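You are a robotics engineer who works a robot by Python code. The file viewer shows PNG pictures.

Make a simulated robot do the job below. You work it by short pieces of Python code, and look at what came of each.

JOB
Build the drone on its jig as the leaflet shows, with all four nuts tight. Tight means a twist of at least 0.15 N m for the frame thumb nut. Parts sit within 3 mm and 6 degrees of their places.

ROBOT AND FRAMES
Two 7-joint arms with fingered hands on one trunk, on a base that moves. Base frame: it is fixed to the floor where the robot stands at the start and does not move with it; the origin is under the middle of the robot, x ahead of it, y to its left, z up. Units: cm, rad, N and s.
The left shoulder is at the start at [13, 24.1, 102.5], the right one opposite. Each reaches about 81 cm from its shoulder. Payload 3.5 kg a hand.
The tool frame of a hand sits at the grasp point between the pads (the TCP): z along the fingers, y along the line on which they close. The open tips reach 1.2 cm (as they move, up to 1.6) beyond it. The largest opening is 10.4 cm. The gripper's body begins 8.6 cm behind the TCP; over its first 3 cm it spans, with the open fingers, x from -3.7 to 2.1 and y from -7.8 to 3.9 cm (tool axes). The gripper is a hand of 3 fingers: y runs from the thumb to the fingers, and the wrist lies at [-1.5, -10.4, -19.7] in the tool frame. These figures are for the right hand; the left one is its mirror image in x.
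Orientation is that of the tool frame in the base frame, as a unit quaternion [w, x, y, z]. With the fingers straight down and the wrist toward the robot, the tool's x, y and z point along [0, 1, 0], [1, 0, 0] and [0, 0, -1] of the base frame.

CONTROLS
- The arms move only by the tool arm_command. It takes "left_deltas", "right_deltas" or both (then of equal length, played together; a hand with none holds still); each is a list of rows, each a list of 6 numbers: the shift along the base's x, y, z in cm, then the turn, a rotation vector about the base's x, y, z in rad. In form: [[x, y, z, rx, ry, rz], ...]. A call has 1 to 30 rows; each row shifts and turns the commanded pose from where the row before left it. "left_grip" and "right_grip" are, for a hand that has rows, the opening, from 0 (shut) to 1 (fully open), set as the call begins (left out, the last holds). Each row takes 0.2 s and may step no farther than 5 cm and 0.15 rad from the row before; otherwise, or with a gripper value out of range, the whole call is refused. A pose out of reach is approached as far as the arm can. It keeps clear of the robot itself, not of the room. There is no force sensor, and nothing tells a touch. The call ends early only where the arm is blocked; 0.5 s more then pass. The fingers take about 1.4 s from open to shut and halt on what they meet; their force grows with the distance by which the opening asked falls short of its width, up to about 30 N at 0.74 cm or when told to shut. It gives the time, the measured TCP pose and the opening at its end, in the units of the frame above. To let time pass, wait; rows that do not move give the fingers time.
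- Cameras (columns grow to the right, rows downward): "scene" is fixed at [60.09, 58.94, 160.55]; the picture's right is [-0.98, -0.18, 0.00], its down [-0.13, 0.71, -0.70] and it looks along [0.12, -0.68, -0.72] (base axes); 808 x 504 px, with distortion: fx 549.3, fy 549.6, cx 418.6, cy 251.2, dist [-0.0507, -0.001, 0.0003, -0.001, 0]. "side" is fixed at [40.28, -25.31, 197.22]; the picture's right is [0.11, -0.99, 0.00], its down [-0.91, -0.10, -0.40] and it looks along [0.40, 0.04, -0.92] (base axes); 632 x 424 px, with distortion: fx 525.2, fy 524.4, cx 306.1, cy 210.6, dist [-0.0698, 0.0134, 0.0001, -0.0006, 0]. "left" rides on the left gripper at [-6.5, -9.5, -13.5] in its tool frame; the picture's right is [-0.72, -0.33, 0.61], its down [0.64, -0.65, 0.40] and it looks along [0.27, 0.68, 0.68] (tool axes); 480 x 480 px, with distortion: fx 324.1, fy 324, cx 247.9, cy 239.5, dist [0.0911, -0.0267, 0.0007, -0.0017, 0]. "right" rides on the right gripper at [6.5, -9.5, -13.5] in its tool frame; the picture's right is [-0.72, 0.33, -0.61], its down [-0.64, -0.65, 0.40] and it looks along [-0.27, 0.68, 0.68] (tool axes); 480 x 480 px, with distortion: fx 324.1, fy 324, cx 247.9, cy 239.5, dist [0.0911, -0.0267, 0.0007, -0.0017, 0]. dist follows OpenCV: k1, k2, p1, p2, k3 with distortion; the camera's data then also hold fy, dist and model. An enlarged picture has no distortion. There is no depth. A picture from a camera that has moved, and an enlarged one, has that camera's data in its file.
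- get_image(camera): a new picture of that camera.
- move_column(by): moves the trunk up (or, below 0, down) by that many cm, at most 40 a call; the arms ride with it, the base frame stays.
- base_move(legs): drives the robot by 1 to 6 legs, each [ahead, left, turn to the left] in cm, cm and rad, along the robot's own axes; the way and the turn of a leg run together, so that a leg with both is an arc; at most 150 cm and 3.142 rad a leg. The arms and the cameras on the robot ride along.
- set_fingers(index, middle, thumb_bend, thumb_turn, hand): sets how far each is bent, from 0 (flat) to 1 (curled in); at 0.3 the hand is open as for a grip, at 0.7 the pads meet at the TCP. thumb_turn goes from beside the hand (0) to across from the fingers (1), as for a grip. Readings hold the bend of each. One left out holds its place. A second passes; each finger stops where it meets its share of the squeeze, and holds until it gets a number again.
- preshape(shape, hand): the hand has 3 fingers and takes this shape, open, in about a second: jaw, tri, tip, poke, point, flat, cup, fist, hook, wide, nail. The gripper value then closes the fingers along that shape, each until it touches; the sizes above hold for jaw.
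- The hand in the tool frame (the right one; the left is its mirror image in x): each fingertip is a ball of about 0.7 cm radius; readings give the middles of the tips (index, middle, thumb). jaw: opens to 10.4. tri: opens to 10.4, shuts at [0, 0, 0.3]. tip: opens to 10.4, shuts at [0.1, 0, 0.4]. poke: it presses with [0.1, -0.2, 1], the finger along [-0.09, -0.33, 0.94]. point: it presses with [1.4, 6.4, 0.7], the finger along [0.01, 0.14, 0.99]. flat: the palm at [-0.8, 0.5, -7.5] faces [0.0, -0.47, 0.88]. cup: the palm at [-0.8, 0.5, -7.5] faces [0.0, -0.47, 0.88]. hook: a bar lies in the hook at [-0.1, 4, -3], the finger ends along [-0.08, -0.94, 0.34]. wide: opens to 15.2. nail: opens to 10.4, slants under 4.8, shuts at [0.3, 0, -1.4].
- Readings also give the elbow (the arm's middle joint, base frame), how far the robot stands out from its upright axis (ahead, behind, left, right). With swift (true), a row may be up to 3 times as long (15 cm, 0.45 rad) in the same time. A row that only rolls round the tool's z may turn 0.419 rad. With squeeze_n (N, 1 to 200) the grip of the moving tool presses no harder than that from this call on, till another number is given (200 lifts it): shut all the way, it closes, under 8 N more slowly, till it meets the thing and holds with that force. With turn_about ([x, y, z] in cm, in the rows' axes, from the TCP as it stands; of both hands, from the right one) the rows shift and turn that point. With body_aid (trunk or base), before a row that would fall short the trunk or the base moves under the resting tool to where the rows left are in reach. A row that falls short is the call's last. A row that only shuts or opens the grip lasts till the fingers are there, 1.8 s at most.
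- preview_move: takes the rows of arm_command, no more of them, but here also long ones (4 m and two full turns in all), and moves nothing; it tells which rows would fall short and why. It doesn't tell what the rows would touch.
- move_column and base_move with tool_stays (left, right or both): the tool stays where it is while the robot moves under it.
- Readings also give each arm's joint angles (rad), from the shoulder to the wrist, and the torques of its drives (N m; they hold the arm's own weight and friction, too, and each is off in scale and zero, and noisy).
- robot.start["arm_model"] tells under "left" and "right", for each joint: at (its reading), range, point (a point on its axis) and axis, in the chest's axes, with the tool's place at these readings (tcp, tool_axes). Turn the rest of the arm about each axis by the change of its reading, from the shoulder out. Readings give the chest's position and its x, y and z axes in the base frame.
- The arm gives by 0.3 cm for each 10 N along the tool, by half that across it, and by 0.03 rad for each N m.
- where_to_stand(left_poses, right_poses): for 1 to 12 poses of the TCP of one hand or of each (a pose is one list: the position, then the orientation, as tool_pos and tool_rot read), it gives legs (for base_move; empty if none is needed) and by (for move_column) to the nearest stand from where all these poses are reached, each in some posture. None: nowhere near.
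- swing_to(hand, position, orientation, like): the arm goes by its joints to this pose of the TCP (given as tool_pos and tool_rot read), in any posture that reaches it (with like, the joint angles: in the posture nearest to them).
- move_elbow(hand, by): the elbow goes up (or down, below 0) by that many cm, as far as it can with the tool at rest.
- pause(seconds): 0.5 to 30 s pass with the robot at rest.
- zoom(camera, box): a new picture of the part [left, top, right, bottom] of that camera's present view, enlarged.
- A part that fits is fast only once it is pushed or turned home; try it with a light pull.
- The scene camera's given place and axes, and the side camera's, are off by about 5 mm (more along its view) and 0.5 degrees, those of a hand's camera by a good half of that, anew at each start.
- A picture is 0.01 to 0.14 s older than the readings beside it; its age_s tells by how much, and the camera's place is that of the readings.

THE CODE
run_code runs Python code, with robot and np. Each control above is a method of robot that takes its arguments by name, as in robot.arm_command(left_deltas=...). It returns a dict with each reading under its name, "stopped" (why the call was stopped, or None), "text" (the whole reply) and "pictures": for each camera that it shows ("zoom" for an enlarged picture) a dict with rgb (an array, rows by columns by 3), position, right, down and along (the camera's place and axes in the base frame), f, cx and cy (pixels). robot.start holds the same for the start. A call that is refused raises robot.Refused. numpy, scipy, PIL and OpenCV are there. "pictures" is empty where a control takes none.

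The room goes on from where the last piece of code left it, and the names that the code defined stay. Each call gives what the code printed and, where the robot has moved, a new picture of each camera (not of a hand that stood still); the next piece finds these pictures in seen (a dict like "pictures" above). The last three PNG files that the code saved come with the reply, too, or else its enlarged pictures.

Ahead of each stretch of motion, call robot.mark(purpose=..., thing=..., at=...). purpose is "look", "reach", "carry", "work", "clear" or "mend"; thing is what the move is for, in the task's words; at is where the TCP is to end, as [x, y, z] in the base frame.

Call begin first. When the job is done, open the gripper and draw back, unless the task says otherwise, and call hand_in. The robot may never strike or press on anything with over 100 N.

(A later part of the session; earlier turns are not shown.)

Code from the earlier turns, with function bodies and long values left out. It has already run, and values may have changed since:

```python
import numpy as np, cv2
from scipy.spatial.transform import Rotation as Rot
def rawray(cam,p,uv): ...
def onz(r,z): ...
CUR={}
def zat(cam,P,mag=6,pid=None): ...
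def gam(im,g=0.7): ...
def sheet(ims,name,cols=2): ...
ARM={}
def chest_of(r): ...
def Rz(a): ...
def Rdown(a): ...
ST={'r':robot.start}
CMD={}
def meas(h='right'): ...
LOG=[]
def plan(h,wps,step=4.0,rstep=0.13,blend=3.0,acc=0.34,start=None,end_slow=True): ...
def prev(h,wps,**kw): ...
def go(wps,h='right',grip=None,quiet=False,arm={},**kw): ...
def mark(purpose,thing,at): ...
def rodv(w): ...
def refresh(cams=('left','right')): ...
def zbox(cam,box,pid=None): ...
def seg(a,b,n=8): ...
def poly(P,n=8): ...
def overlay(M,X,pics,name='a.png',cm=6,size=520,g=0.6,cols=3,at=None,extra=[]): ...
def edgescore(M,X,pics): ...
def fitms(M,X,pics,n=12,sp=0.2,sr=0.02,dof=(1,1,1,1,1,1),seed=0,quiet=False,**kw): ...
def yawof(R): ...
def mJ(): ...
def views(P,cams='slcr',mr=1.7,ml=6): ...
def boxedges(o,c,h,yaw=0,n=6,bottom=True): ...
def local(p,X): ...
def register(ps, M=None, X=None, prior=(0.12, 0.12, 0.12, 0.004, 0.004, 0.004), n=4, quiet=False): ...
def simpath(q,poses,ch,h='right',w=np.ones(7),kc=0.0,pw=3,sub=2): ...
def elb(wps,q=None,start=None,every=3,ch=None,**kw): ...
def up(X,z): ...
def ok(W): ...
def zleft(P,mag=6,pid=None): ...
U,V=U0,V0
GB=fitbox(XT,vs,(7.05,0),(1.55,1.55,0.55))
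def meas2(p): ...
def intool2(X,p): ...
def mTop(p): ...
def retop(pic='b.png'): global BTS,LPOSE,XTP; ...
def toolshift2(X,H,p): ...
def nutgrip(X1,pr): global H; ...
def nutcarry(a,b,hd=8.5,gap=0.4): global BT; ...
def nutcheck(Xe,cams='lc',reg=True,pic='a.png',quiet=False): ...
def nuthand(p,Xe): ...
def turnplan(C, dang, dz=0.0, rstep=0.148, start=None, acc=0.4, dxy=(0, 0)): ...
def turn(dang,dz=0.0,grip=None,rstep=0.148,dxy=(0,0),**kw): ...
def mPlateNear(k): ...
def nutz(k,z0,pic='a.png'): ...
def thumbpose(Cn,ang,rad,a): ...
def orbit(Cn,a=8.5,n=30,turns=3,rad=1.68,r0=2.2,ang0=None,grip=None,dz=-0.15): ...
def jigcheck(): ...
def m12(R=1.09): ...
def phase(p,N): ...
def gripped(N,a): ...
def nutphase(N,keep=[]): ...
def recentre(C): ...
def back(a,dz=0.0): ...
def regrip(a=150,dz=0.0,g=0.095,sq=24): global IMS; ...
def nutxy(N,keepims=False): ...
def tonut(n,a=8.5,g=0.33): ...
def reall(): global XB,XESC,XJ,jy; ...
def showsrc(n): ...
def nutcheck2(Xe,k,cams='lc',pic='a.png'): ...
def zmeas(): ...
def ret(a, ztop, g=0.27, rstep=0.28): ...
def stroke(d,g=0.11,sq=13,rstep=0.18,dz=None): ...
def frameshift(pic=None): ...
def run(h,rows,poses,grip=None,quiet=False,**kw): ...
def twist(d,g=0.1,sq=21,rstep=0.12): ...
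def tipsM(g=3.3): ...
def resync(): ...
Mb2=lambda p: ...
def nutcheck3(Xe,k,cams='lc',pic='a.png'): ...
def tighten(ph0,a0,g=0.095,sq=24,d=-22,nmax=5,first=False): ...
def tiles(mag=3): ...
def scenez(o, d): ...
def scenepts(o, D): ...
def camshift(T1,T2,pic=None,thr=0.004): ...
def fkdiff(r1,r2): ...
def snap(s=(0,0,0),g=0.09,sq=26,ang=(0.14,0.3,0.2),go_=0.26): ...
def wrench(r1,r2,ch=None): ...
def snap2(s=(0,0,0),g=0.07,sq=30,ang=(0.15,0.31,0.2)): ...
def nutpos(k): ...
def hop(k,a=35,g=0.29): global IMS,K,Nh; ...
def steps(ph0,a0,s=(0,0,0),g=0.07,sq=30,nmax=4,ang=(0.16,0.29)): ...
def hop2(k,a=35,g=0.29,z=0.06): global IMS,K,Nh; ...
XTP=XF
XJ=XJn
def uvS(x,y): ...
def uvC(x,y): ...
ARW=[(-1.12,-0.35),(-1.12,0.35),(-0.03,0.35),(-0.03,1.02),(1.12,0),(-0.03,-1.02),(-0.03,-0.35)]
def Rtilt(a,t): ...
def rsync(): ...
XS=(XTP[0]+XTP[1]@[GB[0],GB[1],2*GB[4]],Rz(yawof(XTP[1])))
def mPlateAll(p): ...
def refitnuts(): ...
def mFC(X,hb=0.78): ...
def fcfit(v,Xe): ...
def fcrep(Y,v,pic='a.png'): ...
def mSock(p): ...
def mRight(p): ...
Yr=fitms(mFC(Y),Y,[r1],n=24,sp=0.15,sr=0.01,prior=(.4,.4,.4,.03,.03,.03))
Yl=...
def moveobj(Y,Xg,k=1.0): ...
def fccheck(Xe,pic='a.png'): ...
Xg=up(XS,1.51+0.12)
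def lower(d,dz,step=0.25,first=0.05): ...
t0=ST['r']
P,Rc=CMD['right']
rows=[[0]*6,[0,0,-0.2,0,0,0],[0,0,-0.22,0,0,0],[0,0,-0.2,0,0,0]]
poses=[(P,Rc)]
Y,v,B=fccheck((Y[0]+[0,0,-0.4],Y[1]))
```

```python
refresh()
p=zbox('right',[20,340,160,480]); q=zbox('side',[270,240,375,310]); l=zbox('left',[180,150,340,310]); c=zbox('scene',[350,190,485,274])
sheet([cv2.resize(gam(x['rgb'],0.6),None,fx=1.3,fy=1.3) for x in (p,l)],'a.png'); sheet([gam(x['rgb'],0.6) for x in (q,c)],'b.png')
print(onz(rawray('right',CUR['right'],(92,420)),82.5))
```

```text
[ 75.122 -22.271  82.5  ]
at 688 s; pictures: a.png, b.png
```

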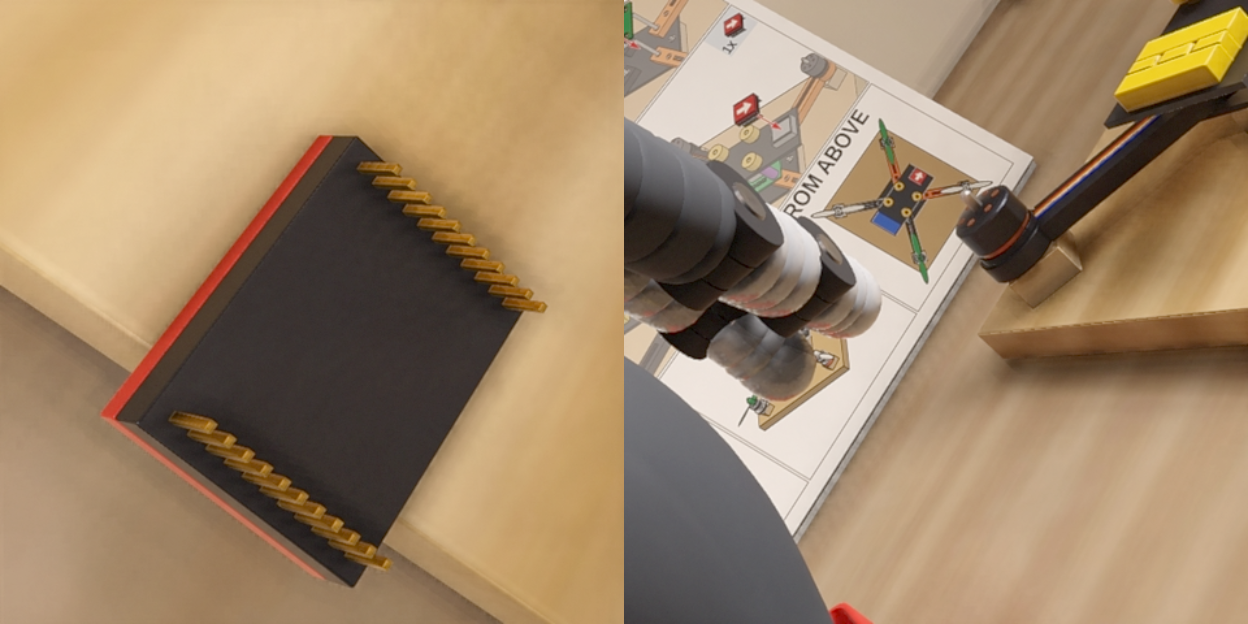

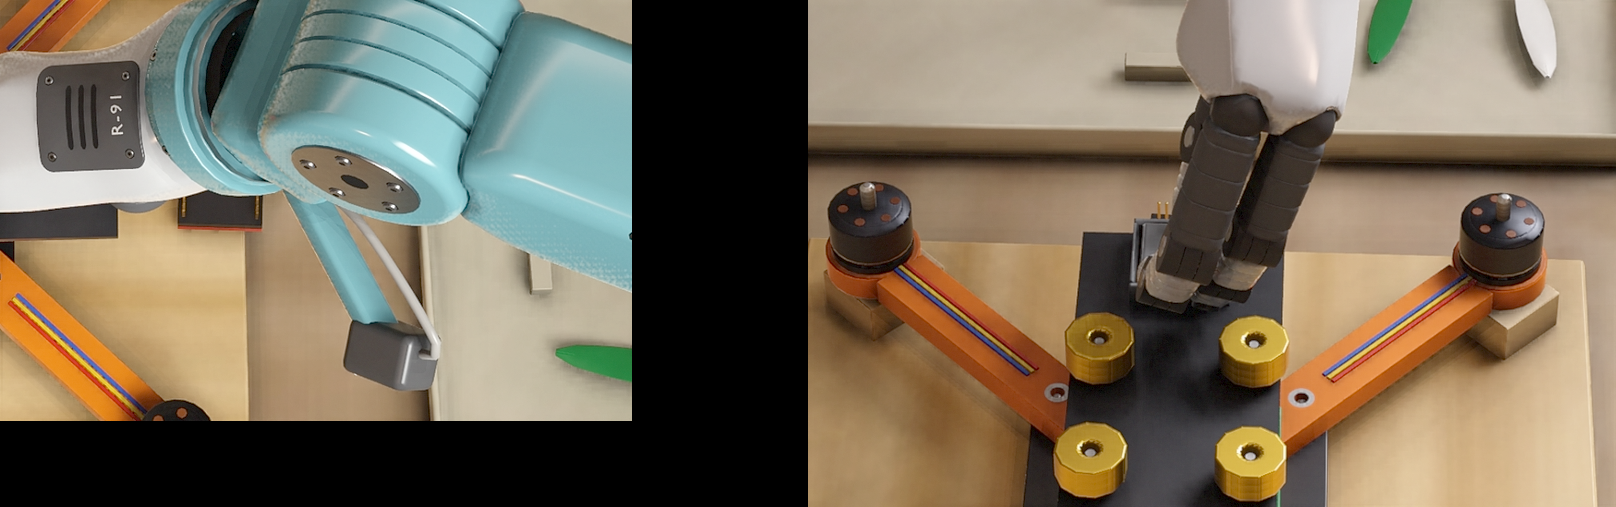

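```python
def mFCb(X,hb=0.78):
    def f(p):
        o=local(p,X); M=boxedges(o,(0,0,-hb/2),(1.6,1.6,hb/2),0,12)
        if o[2]>0.5: M+=poly([(x,y,0) for x,y in ARW],5)
        for s in(1,-1):
            if s*o[1]>1.6: M+=[seg((-1.6,s*1.6,-0.3),(1.6,s*1.6,-0.3),12)]
            if s*o[0]>1.6: M+=[seg((s*1.6,-1.6,-0.3),(s*1.6,1.6,-0.3),12)]
        return M
    return f
Rx180=np.diag([1.,-1,-1]); ZB=XJ[0][2]-1.2
refresh(); pr=zat('right',np.array([75.1,-22.3,82.5]),3); rb=zat('right',XTP[0]+XTP[1]@[2,0,0],1.6); register([pr,rb],mRight,XTP,prior=(.2,.2,.2,.003,.003,.003),n=24)
ps=zat('side',np.array([75.1,-22.3,82.5]),6)
best=None
for yw in (-5,0,5,10,15):
    X=(np.array([75.1,-22.2,ZB]),Rz(yw)@Rx180); Y=fitms(mFCb(X),X,[pr],dof=(1,1,0,0,0,1),n=12,sp=0.3,sr=0.03,quiet=True); s=edgescore(mFCb(Y),Y,[pr])
    if best is None or s>best[0]: best=(s,Y)
Xd=best[1]; print(Xd[0],yawof(Xd[1]),'rel frame',XTP[1].T@(Xd[0]-XTP[0]),ZB)
Xd2=fitms(mFCb(Xd),Xd,[pr,ps],dof=(1,1,1,0,0,1),n=12,sp=0.1,sr=0.01)
overlay(mFCb(Xd2),Xd2,[pr,ps],cm=4,size=700);
```

```text
reg right [-0.057  0.112 -0.108] [ -2.693  -8.003 -10.839] score 0.078
[ 75.301 -21.684  82.041] 4.077773315926327 rel frame [12.575 -0.089 -5.032] 82.04086018331418
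fit [ 75.416 -21.643  81.813] yaw 3.99 z [ 0.  0. -1.] inl [(98, 102), (34, 50)] sd [0.016 0.007 0.031 0.003]
at 688 s; pictures: a.png
```

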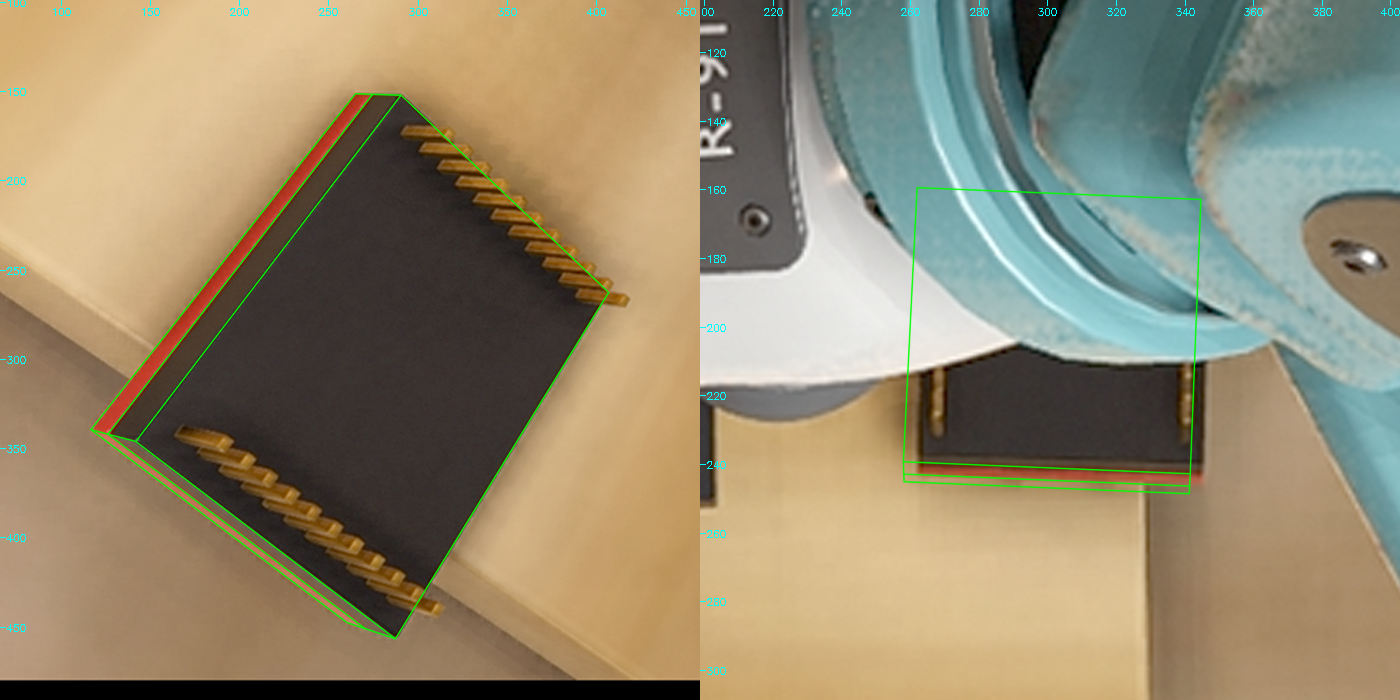

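```python
import inspect
from PIL import Image
ims=[robot.get_image(camera=c)['pictures'][c]['rgb'] for c in ['scene','side','left','right']]
W=sum(i.shape[1] for i in ims[:2]); 
S=np.zeros((504+480,1440,3),np.uint8)
S[:504,:808]=ims[0]; S[:424,808:1440]=ims[1]; S[504:,:480]=ims[2]; S[504:,480:960]=ims[3]
Image.fromarray(S).save('a.png')
```

```text
at 688 s; pictures: a.png
```

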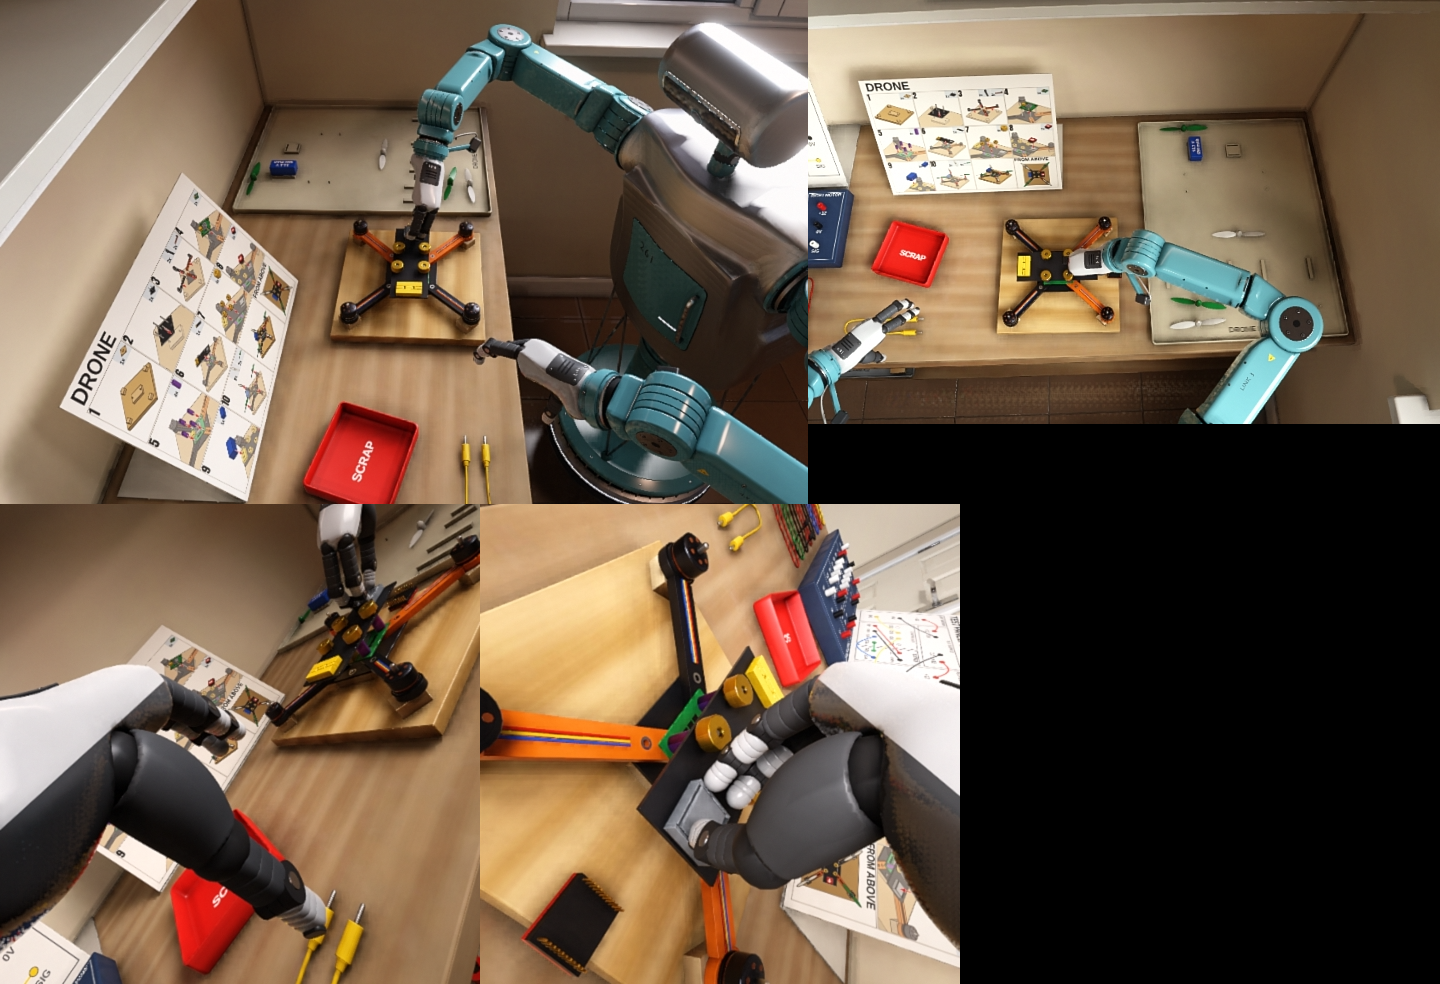

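```python
seenw=set()
for r in LOG[::-1]:
    if 'right_width' in r and r.get('right_shape')=='jaw':
        w=r['right_width']
        if 2.9<w<5.2 and round(w,1) not in seenw:
            seenw.add(round(w,1)); print(r['time_s'],w,r['right_fingertips'],r['right_bend'])
print(meas())
P0,R0=CMD['right']
Pf=np.array([75.45,-21.8,0])
W=[(P0+[0,0,1.5],R0),(P0+[0.3,-1.5,3.5],Rtilt(75,10)),(Pf+[0,0,91.5],Rdown(10)),(Pf+[0,0,85.6],Rdown(4))]
print(ok(W))
for t in (-60,-75,-90):
    W2=W+[(Pf+[0,0,83.3],Rdown(4)),(Pf+[0,0,91],Rdown(4)),(XS[0]+[0,-0.3,3.5],Rtilt(7.4,t)),(XS[0]+[0,-0.3,1.8],Rtilt(7.4,t))]
    r=prev('right',W2,step=8,rstep=0.4); print(t,r['text'][:300]); elb(W2)
```

```text
684.0 2.92 [[0.57, 2.18, 0.4], [-1.09, 2.14, 0.42], [0.1, -2.13, 0.32]] [0.59, 0.59, 0.59, 1.0]
678.0 4.08 [[0.63, 2.88, 0.39], [-1.19, 2.89, 0.45], [-0.09, -2.84, 0.32]] [0.53, 0.53, 0.54, 1.0]
669.1 3.03 [[0.51, 2.21, 0.4], [-1.19, 2.15, 0.24], [-0.09, -2.23, 0.31]] [0.58, 0.59, 0.59, 1.0]
660.0 3.16 [[0.61, 2.24, 0.37], [-1.16, 2.21, 0.25], [-0.05, -2.27, 0.25]] [0.59, 0.59, 0.57, 1.0]
547.5 3.27 [[0.61, 2.27, 0.36], [-1.15, 2.31, 0.4], [-0.04, -2.54, 0.25]] [0.58, 0.58, 0.57, 1.0]
438.8 3.38 [[0.54, 2.33, 0.4], [-1.07, 2.41, 0.39], [0.0, -2.54, 0.29]] [0.57, 0.57, 0.57, 1.0]
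245.2 3.57 [[0.64, 2.48, 0.41], [-1.14, 2.47, 0.44], [-0.05, -2.47, 0.39]] [0.57, 0.57, 0.56, 1.0]
166.3 3.12 [[0.61, 2.28, 0.41], [-1.14, 2.16, 0.25], [-0.03, -2.37, 0.27]] [0.58, 0.59, 0.58, 1.0]
155.5 4.4 [[0.55, 2.89, 0.38], [-1.14, 2.89, 0.41], [-0.01, -2.94, 0.29]] [0.53, 0.53, 0.53, 1.0]
146.7 4.58 [[0.6, 3.14, 0.47], [-1.11, 3.09, 0.41], [-0.01, -3.23, 0.26]] [0.52, 0.52, 0.52, 1.0]
85.7 3.55 [[0.53, 2.37, 0.38], [-1.19, 2.56, 0.37], [-0.05, -2.46, 0.3]] [0.57, 0.56, 0.56, 1.0]
76.8 3.86 [[0.59, 2.53, 0.42], [-1.11, 2.6, 0.37], [0.03, -2.75, 0.33]] [0.56, 0.56, 0.55, 1.0]
70.9 3.68 [[0.56, 2.58, 0.44], [-1.12, 2.56, 0.39], [0.06, -2.55, 0.32]] [0.56, 0.57, 0.56, 1.0]
55.7 3.78 [[0.58, 2.63, 0.39], [-1.11, 2.58, 0.43], [0.05, -2.68, 0.29]] [0.56, 0.56, 0.56, 1.0]
(array([ 74.08, -15.87,  88.81]), array([[-0.946, -0.154,  0.287],
       [-0.141,  0.988,  0.065],
       [-0.293,  0.021, -0.956]]))
16 rows: every row is in reach
elbow min z 102 max u 62 end [ 63. -52. 102.] min margins [0.7  1.31 0.72 0.29 1.08 0.37 1.54] q end [ 1.75  1.17 -1.34  2.22  0.95 -1.64  1.46]
True
11 rows: every row is in reach
-60 every row is in reach
right fingertips at the last pose, as now bent (base frame): [[76.2, -15.6, 90.0], [76.4, -16.4, 88.6], [72.9, -16.5, 89.5]]
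elbow min z 102 max u 68 end [ 55. -61. 102.] min margins [0.7  1.   0.72 0.24 1.08 0.3  1.  ] q end [ 1.16  1.56 -1.03  2.25  0.75 -0.36  2.  ]
12 rows: every row is in reach
-75 every row is in reach
right fingertips at the last pose, as now bent (base frame): [[76.2, -15.7, 90.2], [76.3, -16.1, 88.5], [72.9, -16.5, 89.6]]
elbow min z 102 max u 69 end [ 55. -61. 102.] min margins [ 0.7   0.96  0.72  0.24  1.08  0.3  -0.51] q end [ 1.28  1.57 -1.34  2.2  -0.72 -0.18  3.52]
13 rows: every row is in reach
-90 every row is in reach
right fingertips at the last pose, as now bent (base frame): [[76.2, -15.8, 90.3], [76.3, -15.8, 88.6], [73.0, -16.4, 89.6]]
elbow min z 101 max u 69 end [ 56. -60. 101.] min margins [ 0.7   0.93  0.72  0.23  1.08  0.3  -1.38] q end [ 1.53  1.5  -1.77  2.11 -1.52 -0.47  4.38]
at 688 s; pictures: scene, side
```

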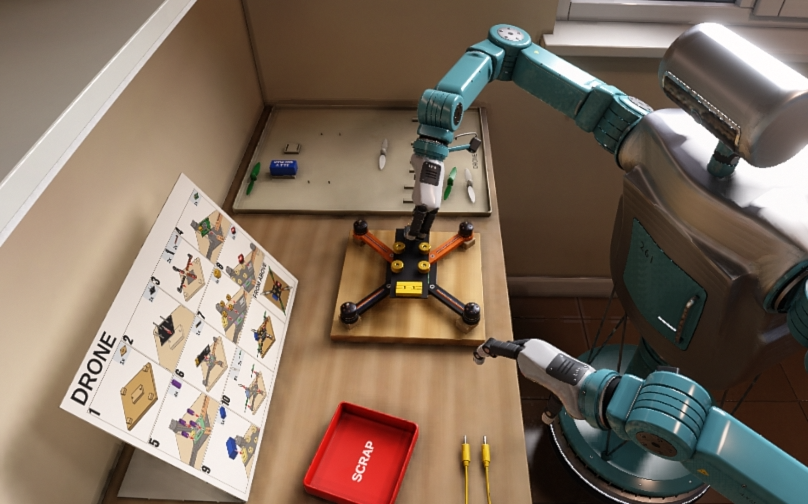

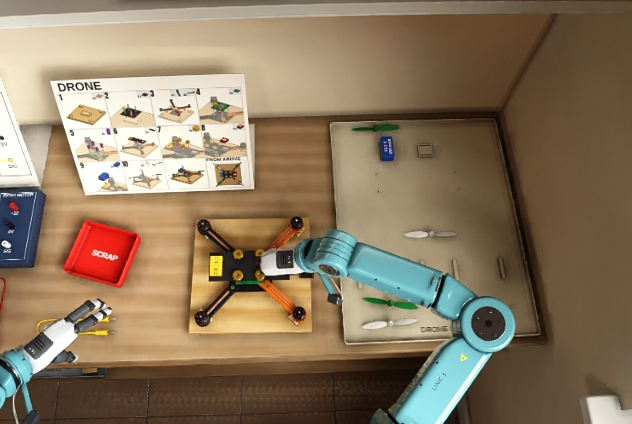

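```python
q1=elb(W+[(Pf+[0,0,83.3],Rdown(4))])
st=(Pf+[0,0,83.3],Rdown(4))
for a in (7,20,30,40,50):
    W2=[(Pf+[0,0,90],Rdown(4+0.3*(a-4))),(XS[0]+[0.3,-3,4.5],Rtilt(a,-35)),(XS[0]+[0,-0.3,3.2],Rtilt(a,-90)),(XS[0]+[0,-0.3,1.8],Rtilt(a,-90))]
    rows,poses=plan('right',W2,start=st)
    o=simpath(q1,poses,chest_of(ST['r']),kc=0.04,pw=1); Qs=np.array([q for q,e in o])
    print(a,len(rows),'min|q6|',np.abs(Qs[:,5]).min().round(2),'max dq',np.abs(np.diff(Qs,axis=0)).max(0).round(2),'end',Qs[-1].round(2),o[-1][1].round())
print(ARM['right']['lo'],ARM['right']['hi'])
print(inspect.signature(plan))
Pq=np.array([*(U*50+V*66)[:2],81]) if len(U)==3 else np.array([*(U*50+V*66),81])
p=zat('scene',Pq,3); Image.fromarray(gam(p['rgb'],0.7)).save('a.png')
```

```text
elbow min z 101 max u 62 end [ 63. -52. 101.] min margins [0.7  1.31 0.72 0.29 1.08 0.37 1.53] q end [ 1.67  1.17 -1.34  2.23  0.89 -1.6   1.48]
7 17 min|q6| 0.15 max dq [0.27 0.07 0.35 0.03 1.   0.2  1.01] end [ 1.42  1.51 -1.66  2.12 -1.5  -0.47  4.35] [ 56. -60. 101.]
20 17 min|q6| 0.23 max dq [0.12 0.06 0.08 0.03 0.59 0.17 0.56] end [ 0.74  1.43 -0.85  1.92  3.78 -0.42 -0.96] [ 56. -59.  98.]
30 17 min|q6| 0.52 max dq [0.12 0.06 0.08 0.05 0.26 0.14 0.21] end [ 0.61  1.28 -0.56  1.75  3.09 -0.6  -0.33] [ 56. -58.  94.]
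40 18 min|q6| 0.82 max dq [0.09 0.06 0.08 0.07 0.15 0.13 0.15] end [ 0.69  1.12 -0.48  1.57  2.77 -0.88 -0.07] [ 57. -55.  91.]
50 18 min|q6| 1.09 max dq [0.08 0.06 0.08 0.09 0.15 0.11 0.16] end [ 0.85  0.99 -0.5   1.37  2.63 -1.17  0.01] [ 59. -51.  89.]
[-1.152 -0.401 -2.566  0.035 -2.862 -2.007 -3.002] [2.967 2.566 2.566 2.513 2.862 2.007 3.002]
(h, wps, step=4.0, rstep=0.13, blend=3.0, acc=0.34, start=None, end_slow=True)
at 688 s; pictures: a.png
```

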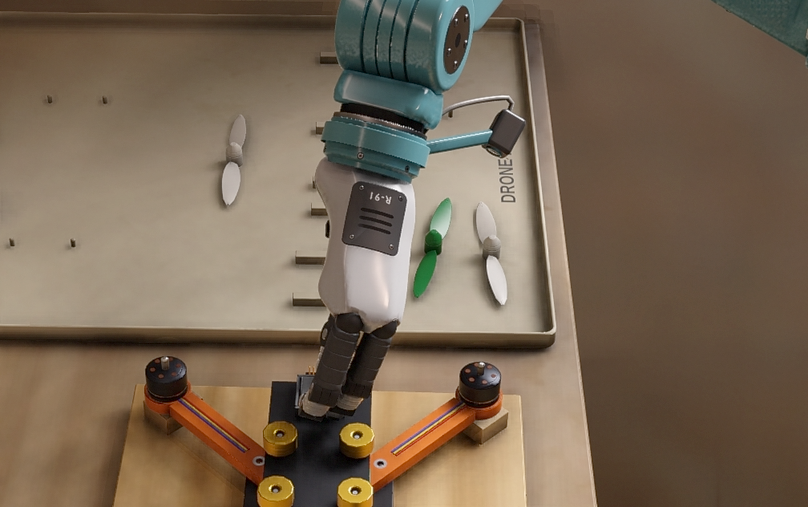

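```python
Pf=np.array([75.45,-21.8,0]); af=4.0
Rg=Rdown(af)
Ph=Pf+Rg[:,0]*0.2+[-0.15,0.05,0]+[0.2,-0.1,0]; Ph[2]=85.4
mark('mend','flight controller',Ph-[0,0,2.1])
P0,R0=CMD['right']
go([(P0+[0,0,1.4],R0)],quiet=True)
W=[(P0+[0.3,-1.5,3.6],Rtilt(75,10)),(np.r_[Ph[:2],91],Rdown(8)),(Ph,Rg)]
print(ok(W))
go(W,grip=0.44,arm=dict(squeeze_n=4))
print(meas(),CMD['right'][0]); print(ST['r']['right_fingertips'])
```

```text
16 rows: every row is in reach
elbow min z 102 max u 62 end [ 63. -52. 102.] min margins [0.69 1.32 0.73 0.29 1.1  0.36 1.54] q end [ 1.74  1.16 -1.34  2.22  0.95 -1.64  1.47]
True
t 692.7 right [ 75.45 -21.71  85.51] a 4.1 z [ 0.006  0.003 -1.   ] w 4.38 | meas-cmd [-0.036 -0.06   0.11 ] [ 3.025 -5.556  2.342] | elbow [62.47, -51.67, 108.44] q [2.293, 1.131, -2.0, 2.227, 1.026, -1.424, 1.613] 
(array([ 75.45, -21.71,  85.51]), array([[-0.072,  0.997,  0.006],
       [ 0.997,  0.072,  0.003],
       [ 0.003,  0.006, -1.   ]])) [ 75.486 -21.65   85.4  ]
[[0.59, 3.02, 0.41], [-1.16, 2.99, 0.44], [0.01, -2.96, 0.27]]
at 693 s; pictures: scene, right, side
```

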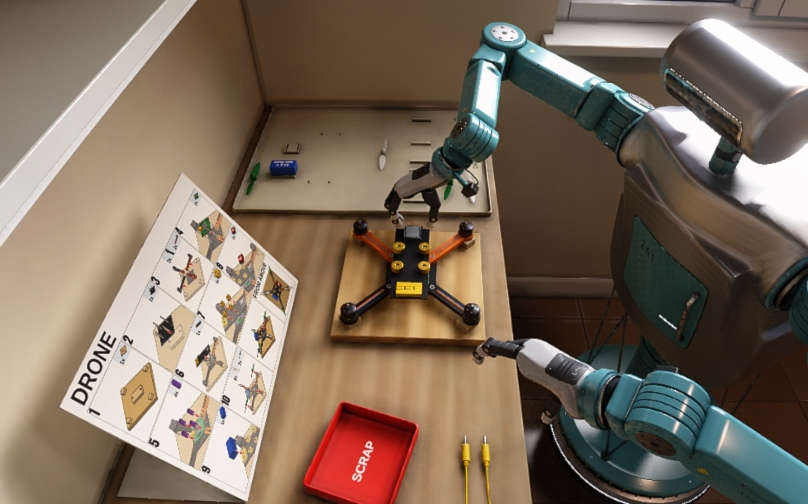

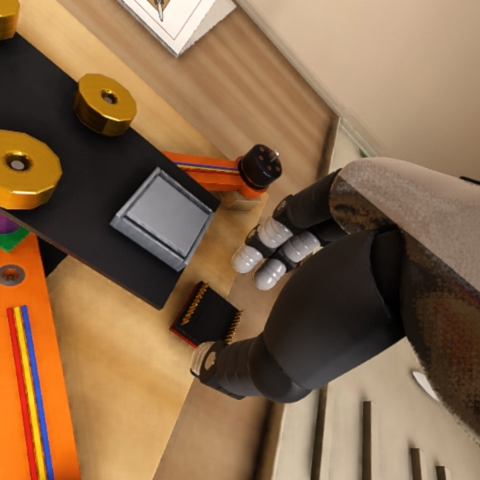

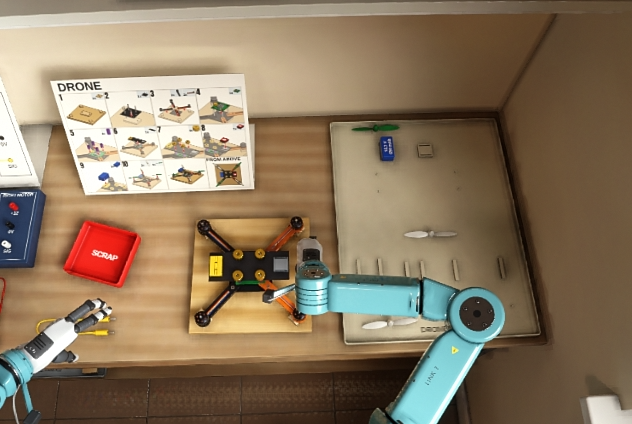

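```python
old=XTP
retop(pic=None)
print('XTP',XTP[0],yawof(XTP[1]) if 'yawof' in globals() else '', XTP[0]-old[0])
XS=(XTP[0]+XTP[1]@[GB[0],GB[1],0.79],XTP[1]); print(XS[0])
refresh()
pr=zat('right',Xd[0]+[0,0,0.6],4); pw=zat('right',XS[0],1.3)
Xr=fitms(mFCb(Xd),Xd,[pr],n=30,sp=0.15,sr=0.03,dof=(1,1,0,0,0,1),rng=(0.2,0.12,0.06,0.04),prior=(.4,.4,.2,.03,.03,.1))
print(Xr[0],np.degrees(np.arctan2(Xr[1][1,0],Xr[1][0,0])))
pins=[seg((x,s*1.3,-0.78),(x,s*1.3,-1.51)) for x in(-1.37,1.37) for s in(1,-1)]
overlay(mFCb(Xr),Xr,[pr],name='a.png',cm=3.3,size=800,extra=[(pins,Xr)])
overlay(mRight(XTP) if callable(mRight) and len(inspect.signature(mRight).parameters)==1 and False else (lambda p:boxedges(local(p,XTP),(GB[0],GB[1],GB[4]),GB[2:],0,14)),XTP,[pw],name='b.png',cm=4,size=800,at=XS[0])
```

```text
fit [73.804 -9.213 87.102] yaw -81.86 z [ 0.001 -0.     1.   ] inl [(137, 166), (144, 168)] sd [0.006 0.007 0.012 0.002 0.005 0.001]
reg left [-0.237 -0.004  0.19 ] [ 1.134 -1.325  0.968] score 0.135
XTP [73.804 -9.213 87.102] -81.85763630902095 [ 0.046 -0.001  0.009]
[ 74.779 -16.165  87.888]
fit [ 75.352 -21.772  82.041] yaw 4.53 z [ 0.  0. -1.] inl [(72, 81)] sd [0.007 0.005 0.005]
[ 75.352 -21.772  82.041] 4.52896129600382
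at 693 s; pictures: a.png, b.png
```

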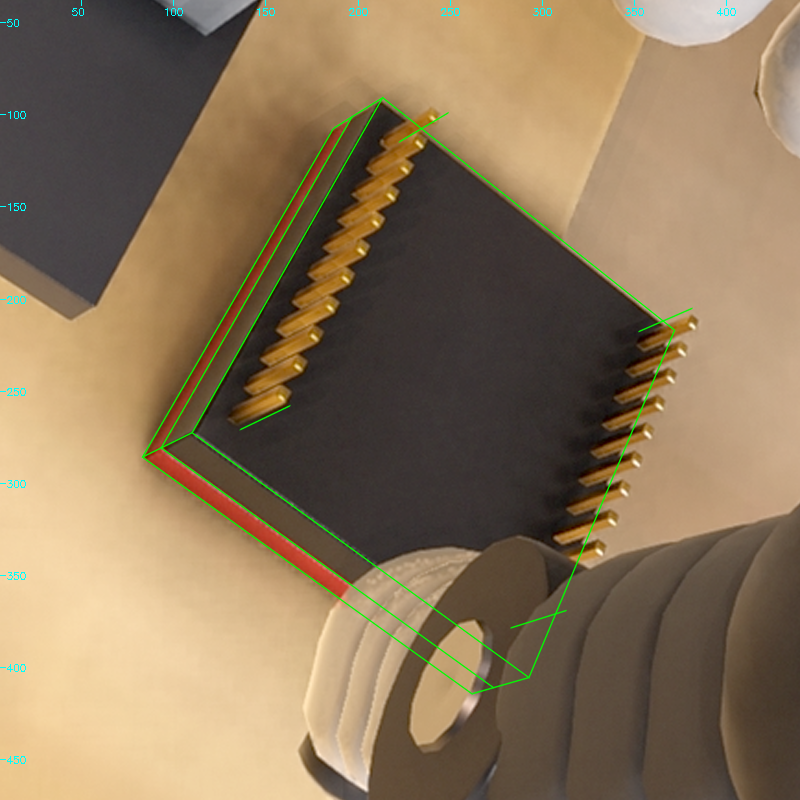

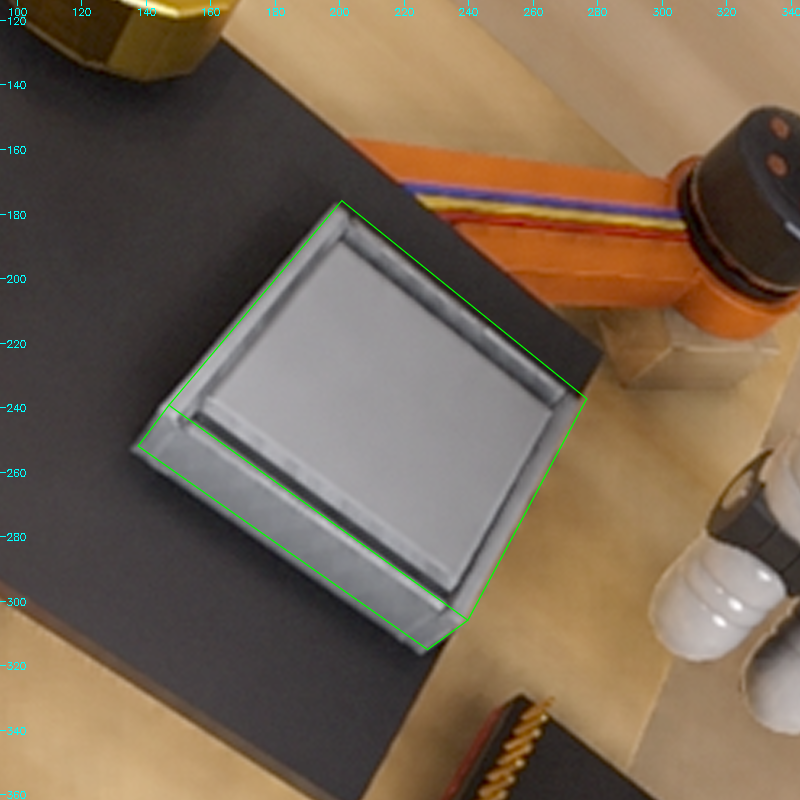

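```python
c,Rm=meas2(pr); print(c,meas()[0],intool2(Xr,pr)[0])
P0,R0=CMD['right']
Rg=Rdown(4.5)@Rot.from_euler('x',-0.7,degrees=True).as_matrix()
print('thumb dz',(Rg@[0,-2.2,0])[2])
# keep the present reading-minus-command turn out of the result
Dr=Rm@R0.T; Rc=Dr.T@Rg
Pt=P0+(Xr[0]-Rg@np.array([-0.2,0.0,1.06]))-c
print(Pt,Pt+meas()[0]-P0)
Pt[2]=83.36-(meas()[0][2]-P0[2])
i0=len(LOG)
go([(Pt+[0,0,0.5],Rc)],quiet=True); 
go([(Pt,Rc)])
print(wrench(LOG[-2],LOG[-1]))
refresh(); pr2=zat('right',Xr[0]+[0,0,0.6],3); Image.fromarray(gam(pr2['rgb'],0.7)).resize((900,900)).save('a.png')
```

```text
[ 75.401 -21.694  85.34 ] [ 75.45 -21.71  85.51] [-0.08  -0.072  3.299]
thumb dz -0.026877401837543773
[ 75.409 -21.531  83.161] [ 75.373 -21.59   83.271]
t 694.0 right [ 75.34 -21.5   83.3 ] a 4.6 z [ 0.014  0.003 -1.   ] w 4.43 | meas-cmd [-0.069  0.031  0.05 ] [ 4.387 -7.018  2.229] | elbow [62.94, -51.52, 107.08] q [2.285, 1.134, -2.018, 2.25, 0.983, -1.412, 1.641] 
t 693.5 force on hand (tool) [0.6 0.1 1.9] Tz 0.02 +- 0.08 res [ 0.3  0.  -0.1 -0.2  0.2  0.1 -0. ] dtau [ 0.84  0.13  0.46 -0.22 -0.14 -0.11  0.01] tips [[0.59, 3.02, 0.41], [-1.16, 2.99, 0.44], [0.01, -2.96, 0.27]]
[[ 0.161  0.095  0.085 -0.331 -0.189 -0.039  0.009]
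 [ 0.096 -0.283  0.213  0.099 -0.023  0.217  0.036]
 [ 0.402 -0.028  0.339 -0.048 -0.105  0.006  0.009]
 [ 0.511  0.347  0.793 -0.097 -0.035  0.781  0.611]
 [-0.86   0.206 -0.586  0.151  0.987  0.124  0.05 ]
 [ 0.    -0.915  0.169  0.984 -0.155  0.612 -0.79 ]]
at 694 s; pictures: scene, right, side, a.png
```

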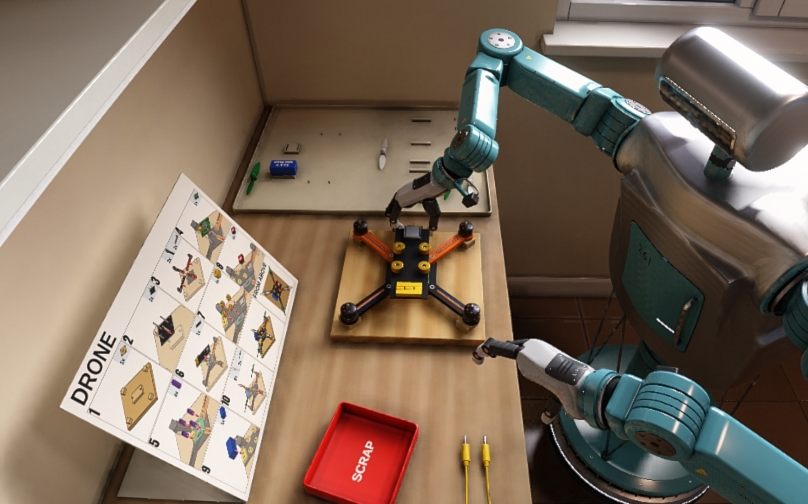

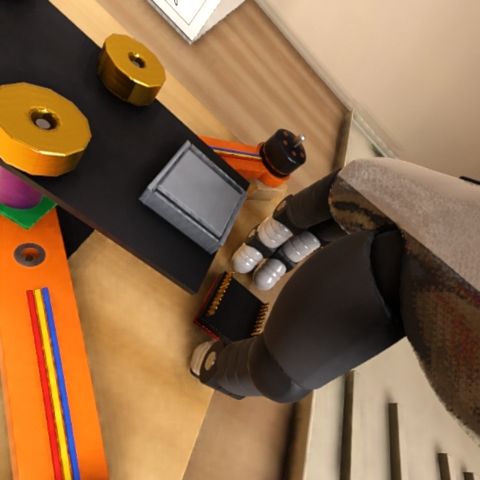

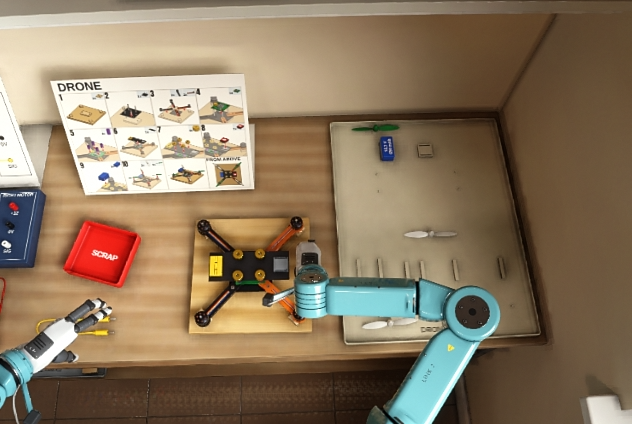

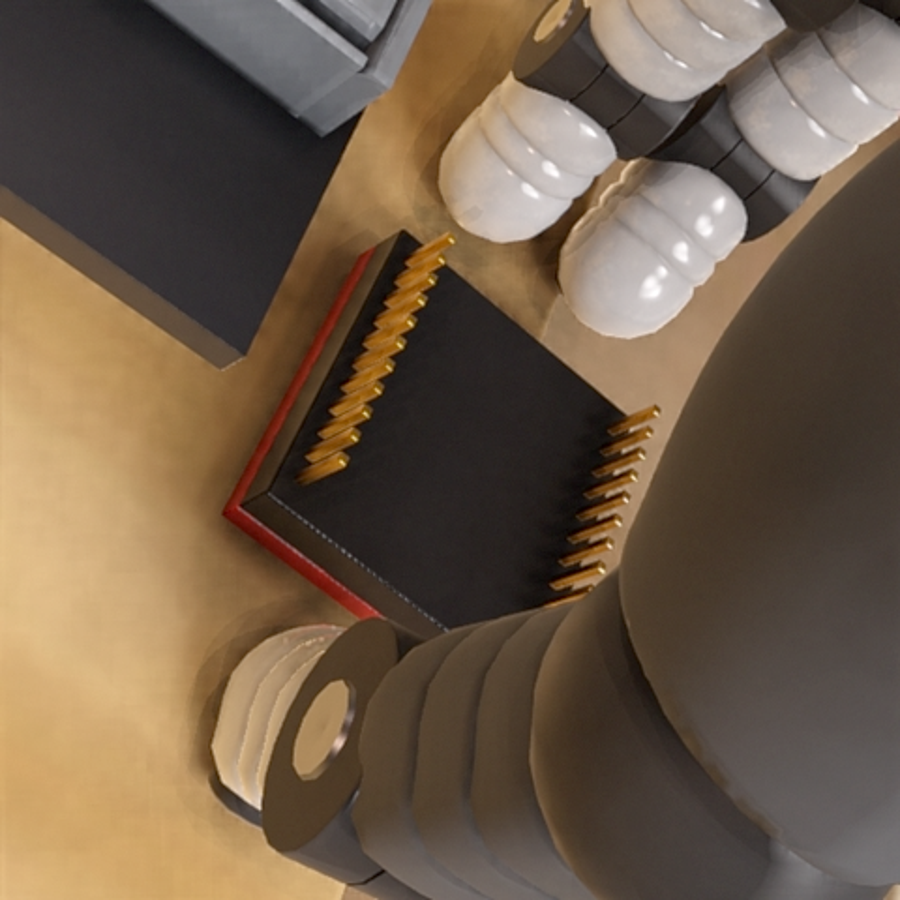

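```python
Xr2=fitms(mFCb(Xr),Xr,[pr2],n=30,sp=0.1,sr=0.01,dof=(1,1,0,0,0,1),rng=(0.15,0.1,0.06,0.04),prior=(.4,.4,.2,.03,.03,.1))
print(intool2(Xr2,pr2)[0],meas2(pr2)[0])
Xr3=fitms(mFCb(Xr2),Xr2,[pr2],n=30,sp=0.1,sr=0.01,dof=(1,1,1,0,0,1),rng=(0.15,0.1,0.06,0.04),prior=(.4,.4,.4,.03,.03,.1))
print(intool2(Xr3,pr2)[0])
overlay(mFCb(Xr2),Xr2,[pr2],name='a.png',cm=3.3,size=800,extra=[(pins,Xr2)])
ps=zat('side',Xr[0],6); Image.fromarray(gam(ps['rgb'],0.6)).save('b.png')
```

```text
fit [ 75.393 -21.858  82.041] yaw 4.24 z [ 0.  0. -1.] inl [(74, 86)] sd [0.008 0.006 0.005]
[-0.321 -0.036  1.185] [ 75.387 -21.538  83.227]
fit [ 75.503 -21.911  81.864] yaw 4.42 z [ 0.  0. -1.] inl [(86, 87)] sd [0.029 0.016 0.042 0.005]
[-0.383  0.067  1.364]
at 694 s; pictures: a.png, b.png
```

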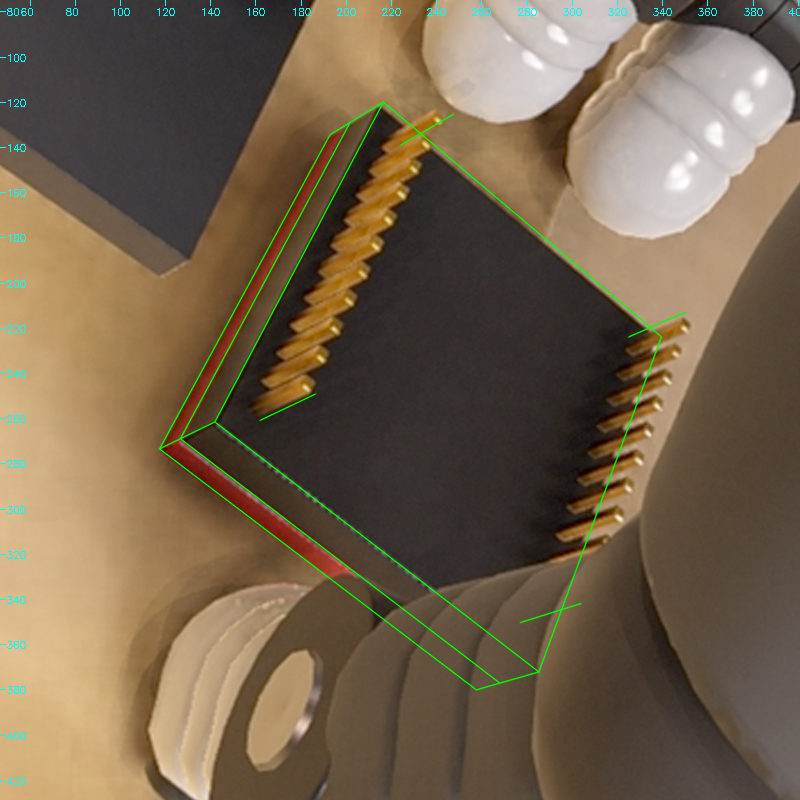

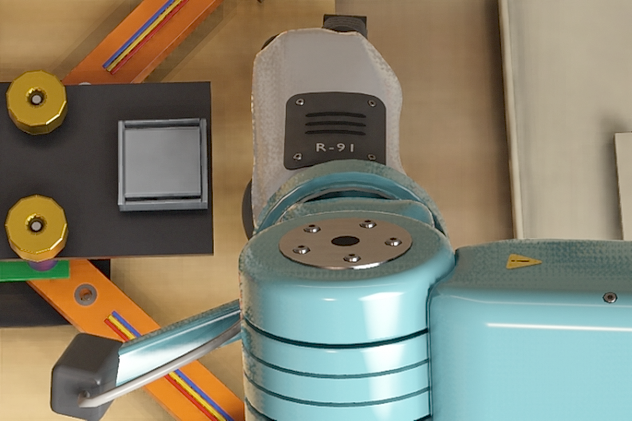

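```python
import io,contextlib
def wq(r1,r2):
    f=io.StringIO()
    with contextlib.redirect_stdout(f): wrench(r1,r2)
    return f.getvalue().strip()
ref=LOG[-1]
lower(-0.15*Rg[:2,0],0.22,step=0.25,first=0.1)
print(wq(ref,LOG[-1]))
```

```text
t 694.8 right [ 75.24 -21.48  83.25] a 4.6 z [ 0.011  0.006 -1.   ] w 4.48 | meas-cmd [-0.18  0.2   0.22] [ 7.102 -4.08   2.237] | elbow [62.91, -51.62, 107.26] q [2.283, 1.14, -2.018, 2.251, 0.983, -1.408, 1.639] 
t 694.0 force on hand (tool) [-1.6 -0.8  2.5] Tz 0.04 +- 0.08 res [ 0.  -1.5 -0.1 -0.2  0.1 -0.4  0. ] dtau [ 1.29 -1.18  1.19 -0.28 -0.42  0.23  0.1 ] tips [[0.59, 3.02, 0.41], [-1.16, 2.99, 0.44], [-0.02, -3.13, 0.27]]
at 695 s; pictures: scene, side
```

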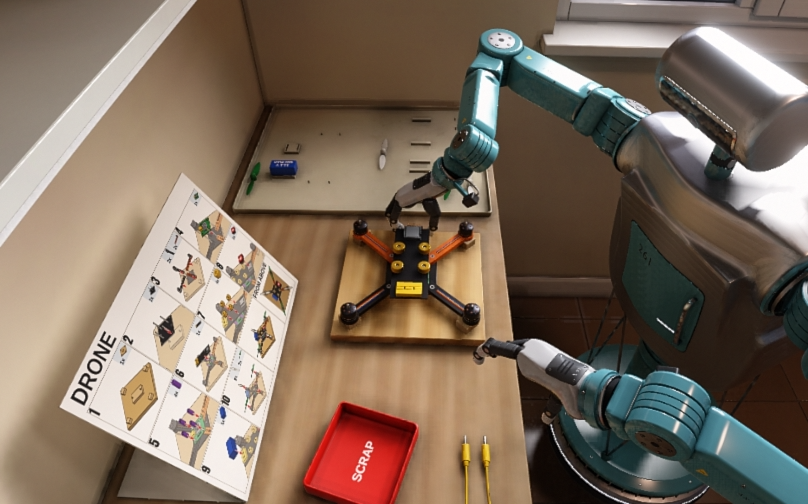

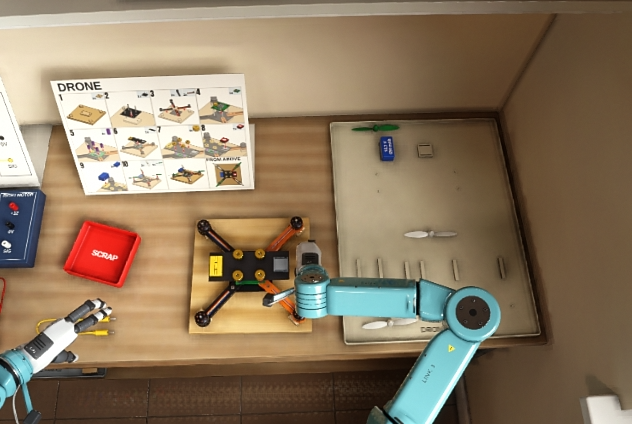

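```python
P,Rc=CMD['right']
rows=[[0,0,0.15,0,0,0]]+[[0]*6]*4; poses=[(P,Rc)]+[(P+[0,0,0.15],Rc)]*5
run('right',rows,poses,0.26,squeeze_n=5)
print(ST['r']['right_fingertips'],ST['r']['right_bend'])
refresh(); pr3=zat('right',Xr[0]+[0,0,0.6],3.5)
Xr4=fitms(mFCb(Xr2),Xr2,[pr3],n=30,sp=0.1,sr=0.02,dof=(1,1,0,0,0,1),rng=(0.15,0.1,0.06,0.04),prior=(.4,.4,.2,.03,.03,.1))
print(intool2(Xr4,pr3))
overlay(mFCb(Xr4),Xr4,[pr3],name='a.png',cm=4,size=800,extra=[(pins,Xr4)])
```

```text
t 696.2 right [ 75.28 -21.49  83.29] a 4.6 z [ 0.01   0.005 -1.   ] w 2.76 | meas-cmd [-0.14  0.19  0.11] [ 5.633 -2.723  2.231] | elbow [62.74, -51.45, 107.53] q [2.283, 1.138, -2.016, 2.25, 0.984, -1.41, 1.635] 
[[0.58, 1.8, 0.39], [-1.12, 1.87, 0.31], [0.03, -2.49, 0.35]] [0.61, 0.6, 0.57, 1.0]
fit [ 75.128 -21.953  82.041] yaw 6.27 z [ 0.  0. -1.] inl [(65, 70)] sd [0.01  0.005 0.005]
(array([-0.319, -0.312,  1.232]), array([[ 0.031, -1.   , -0.003],
       [ 0.999,  0.031, -0.012],
       [ 0.012, -0.002,  1.   ]]))
at 696 s; pictures: scene, right, side, a.png
```

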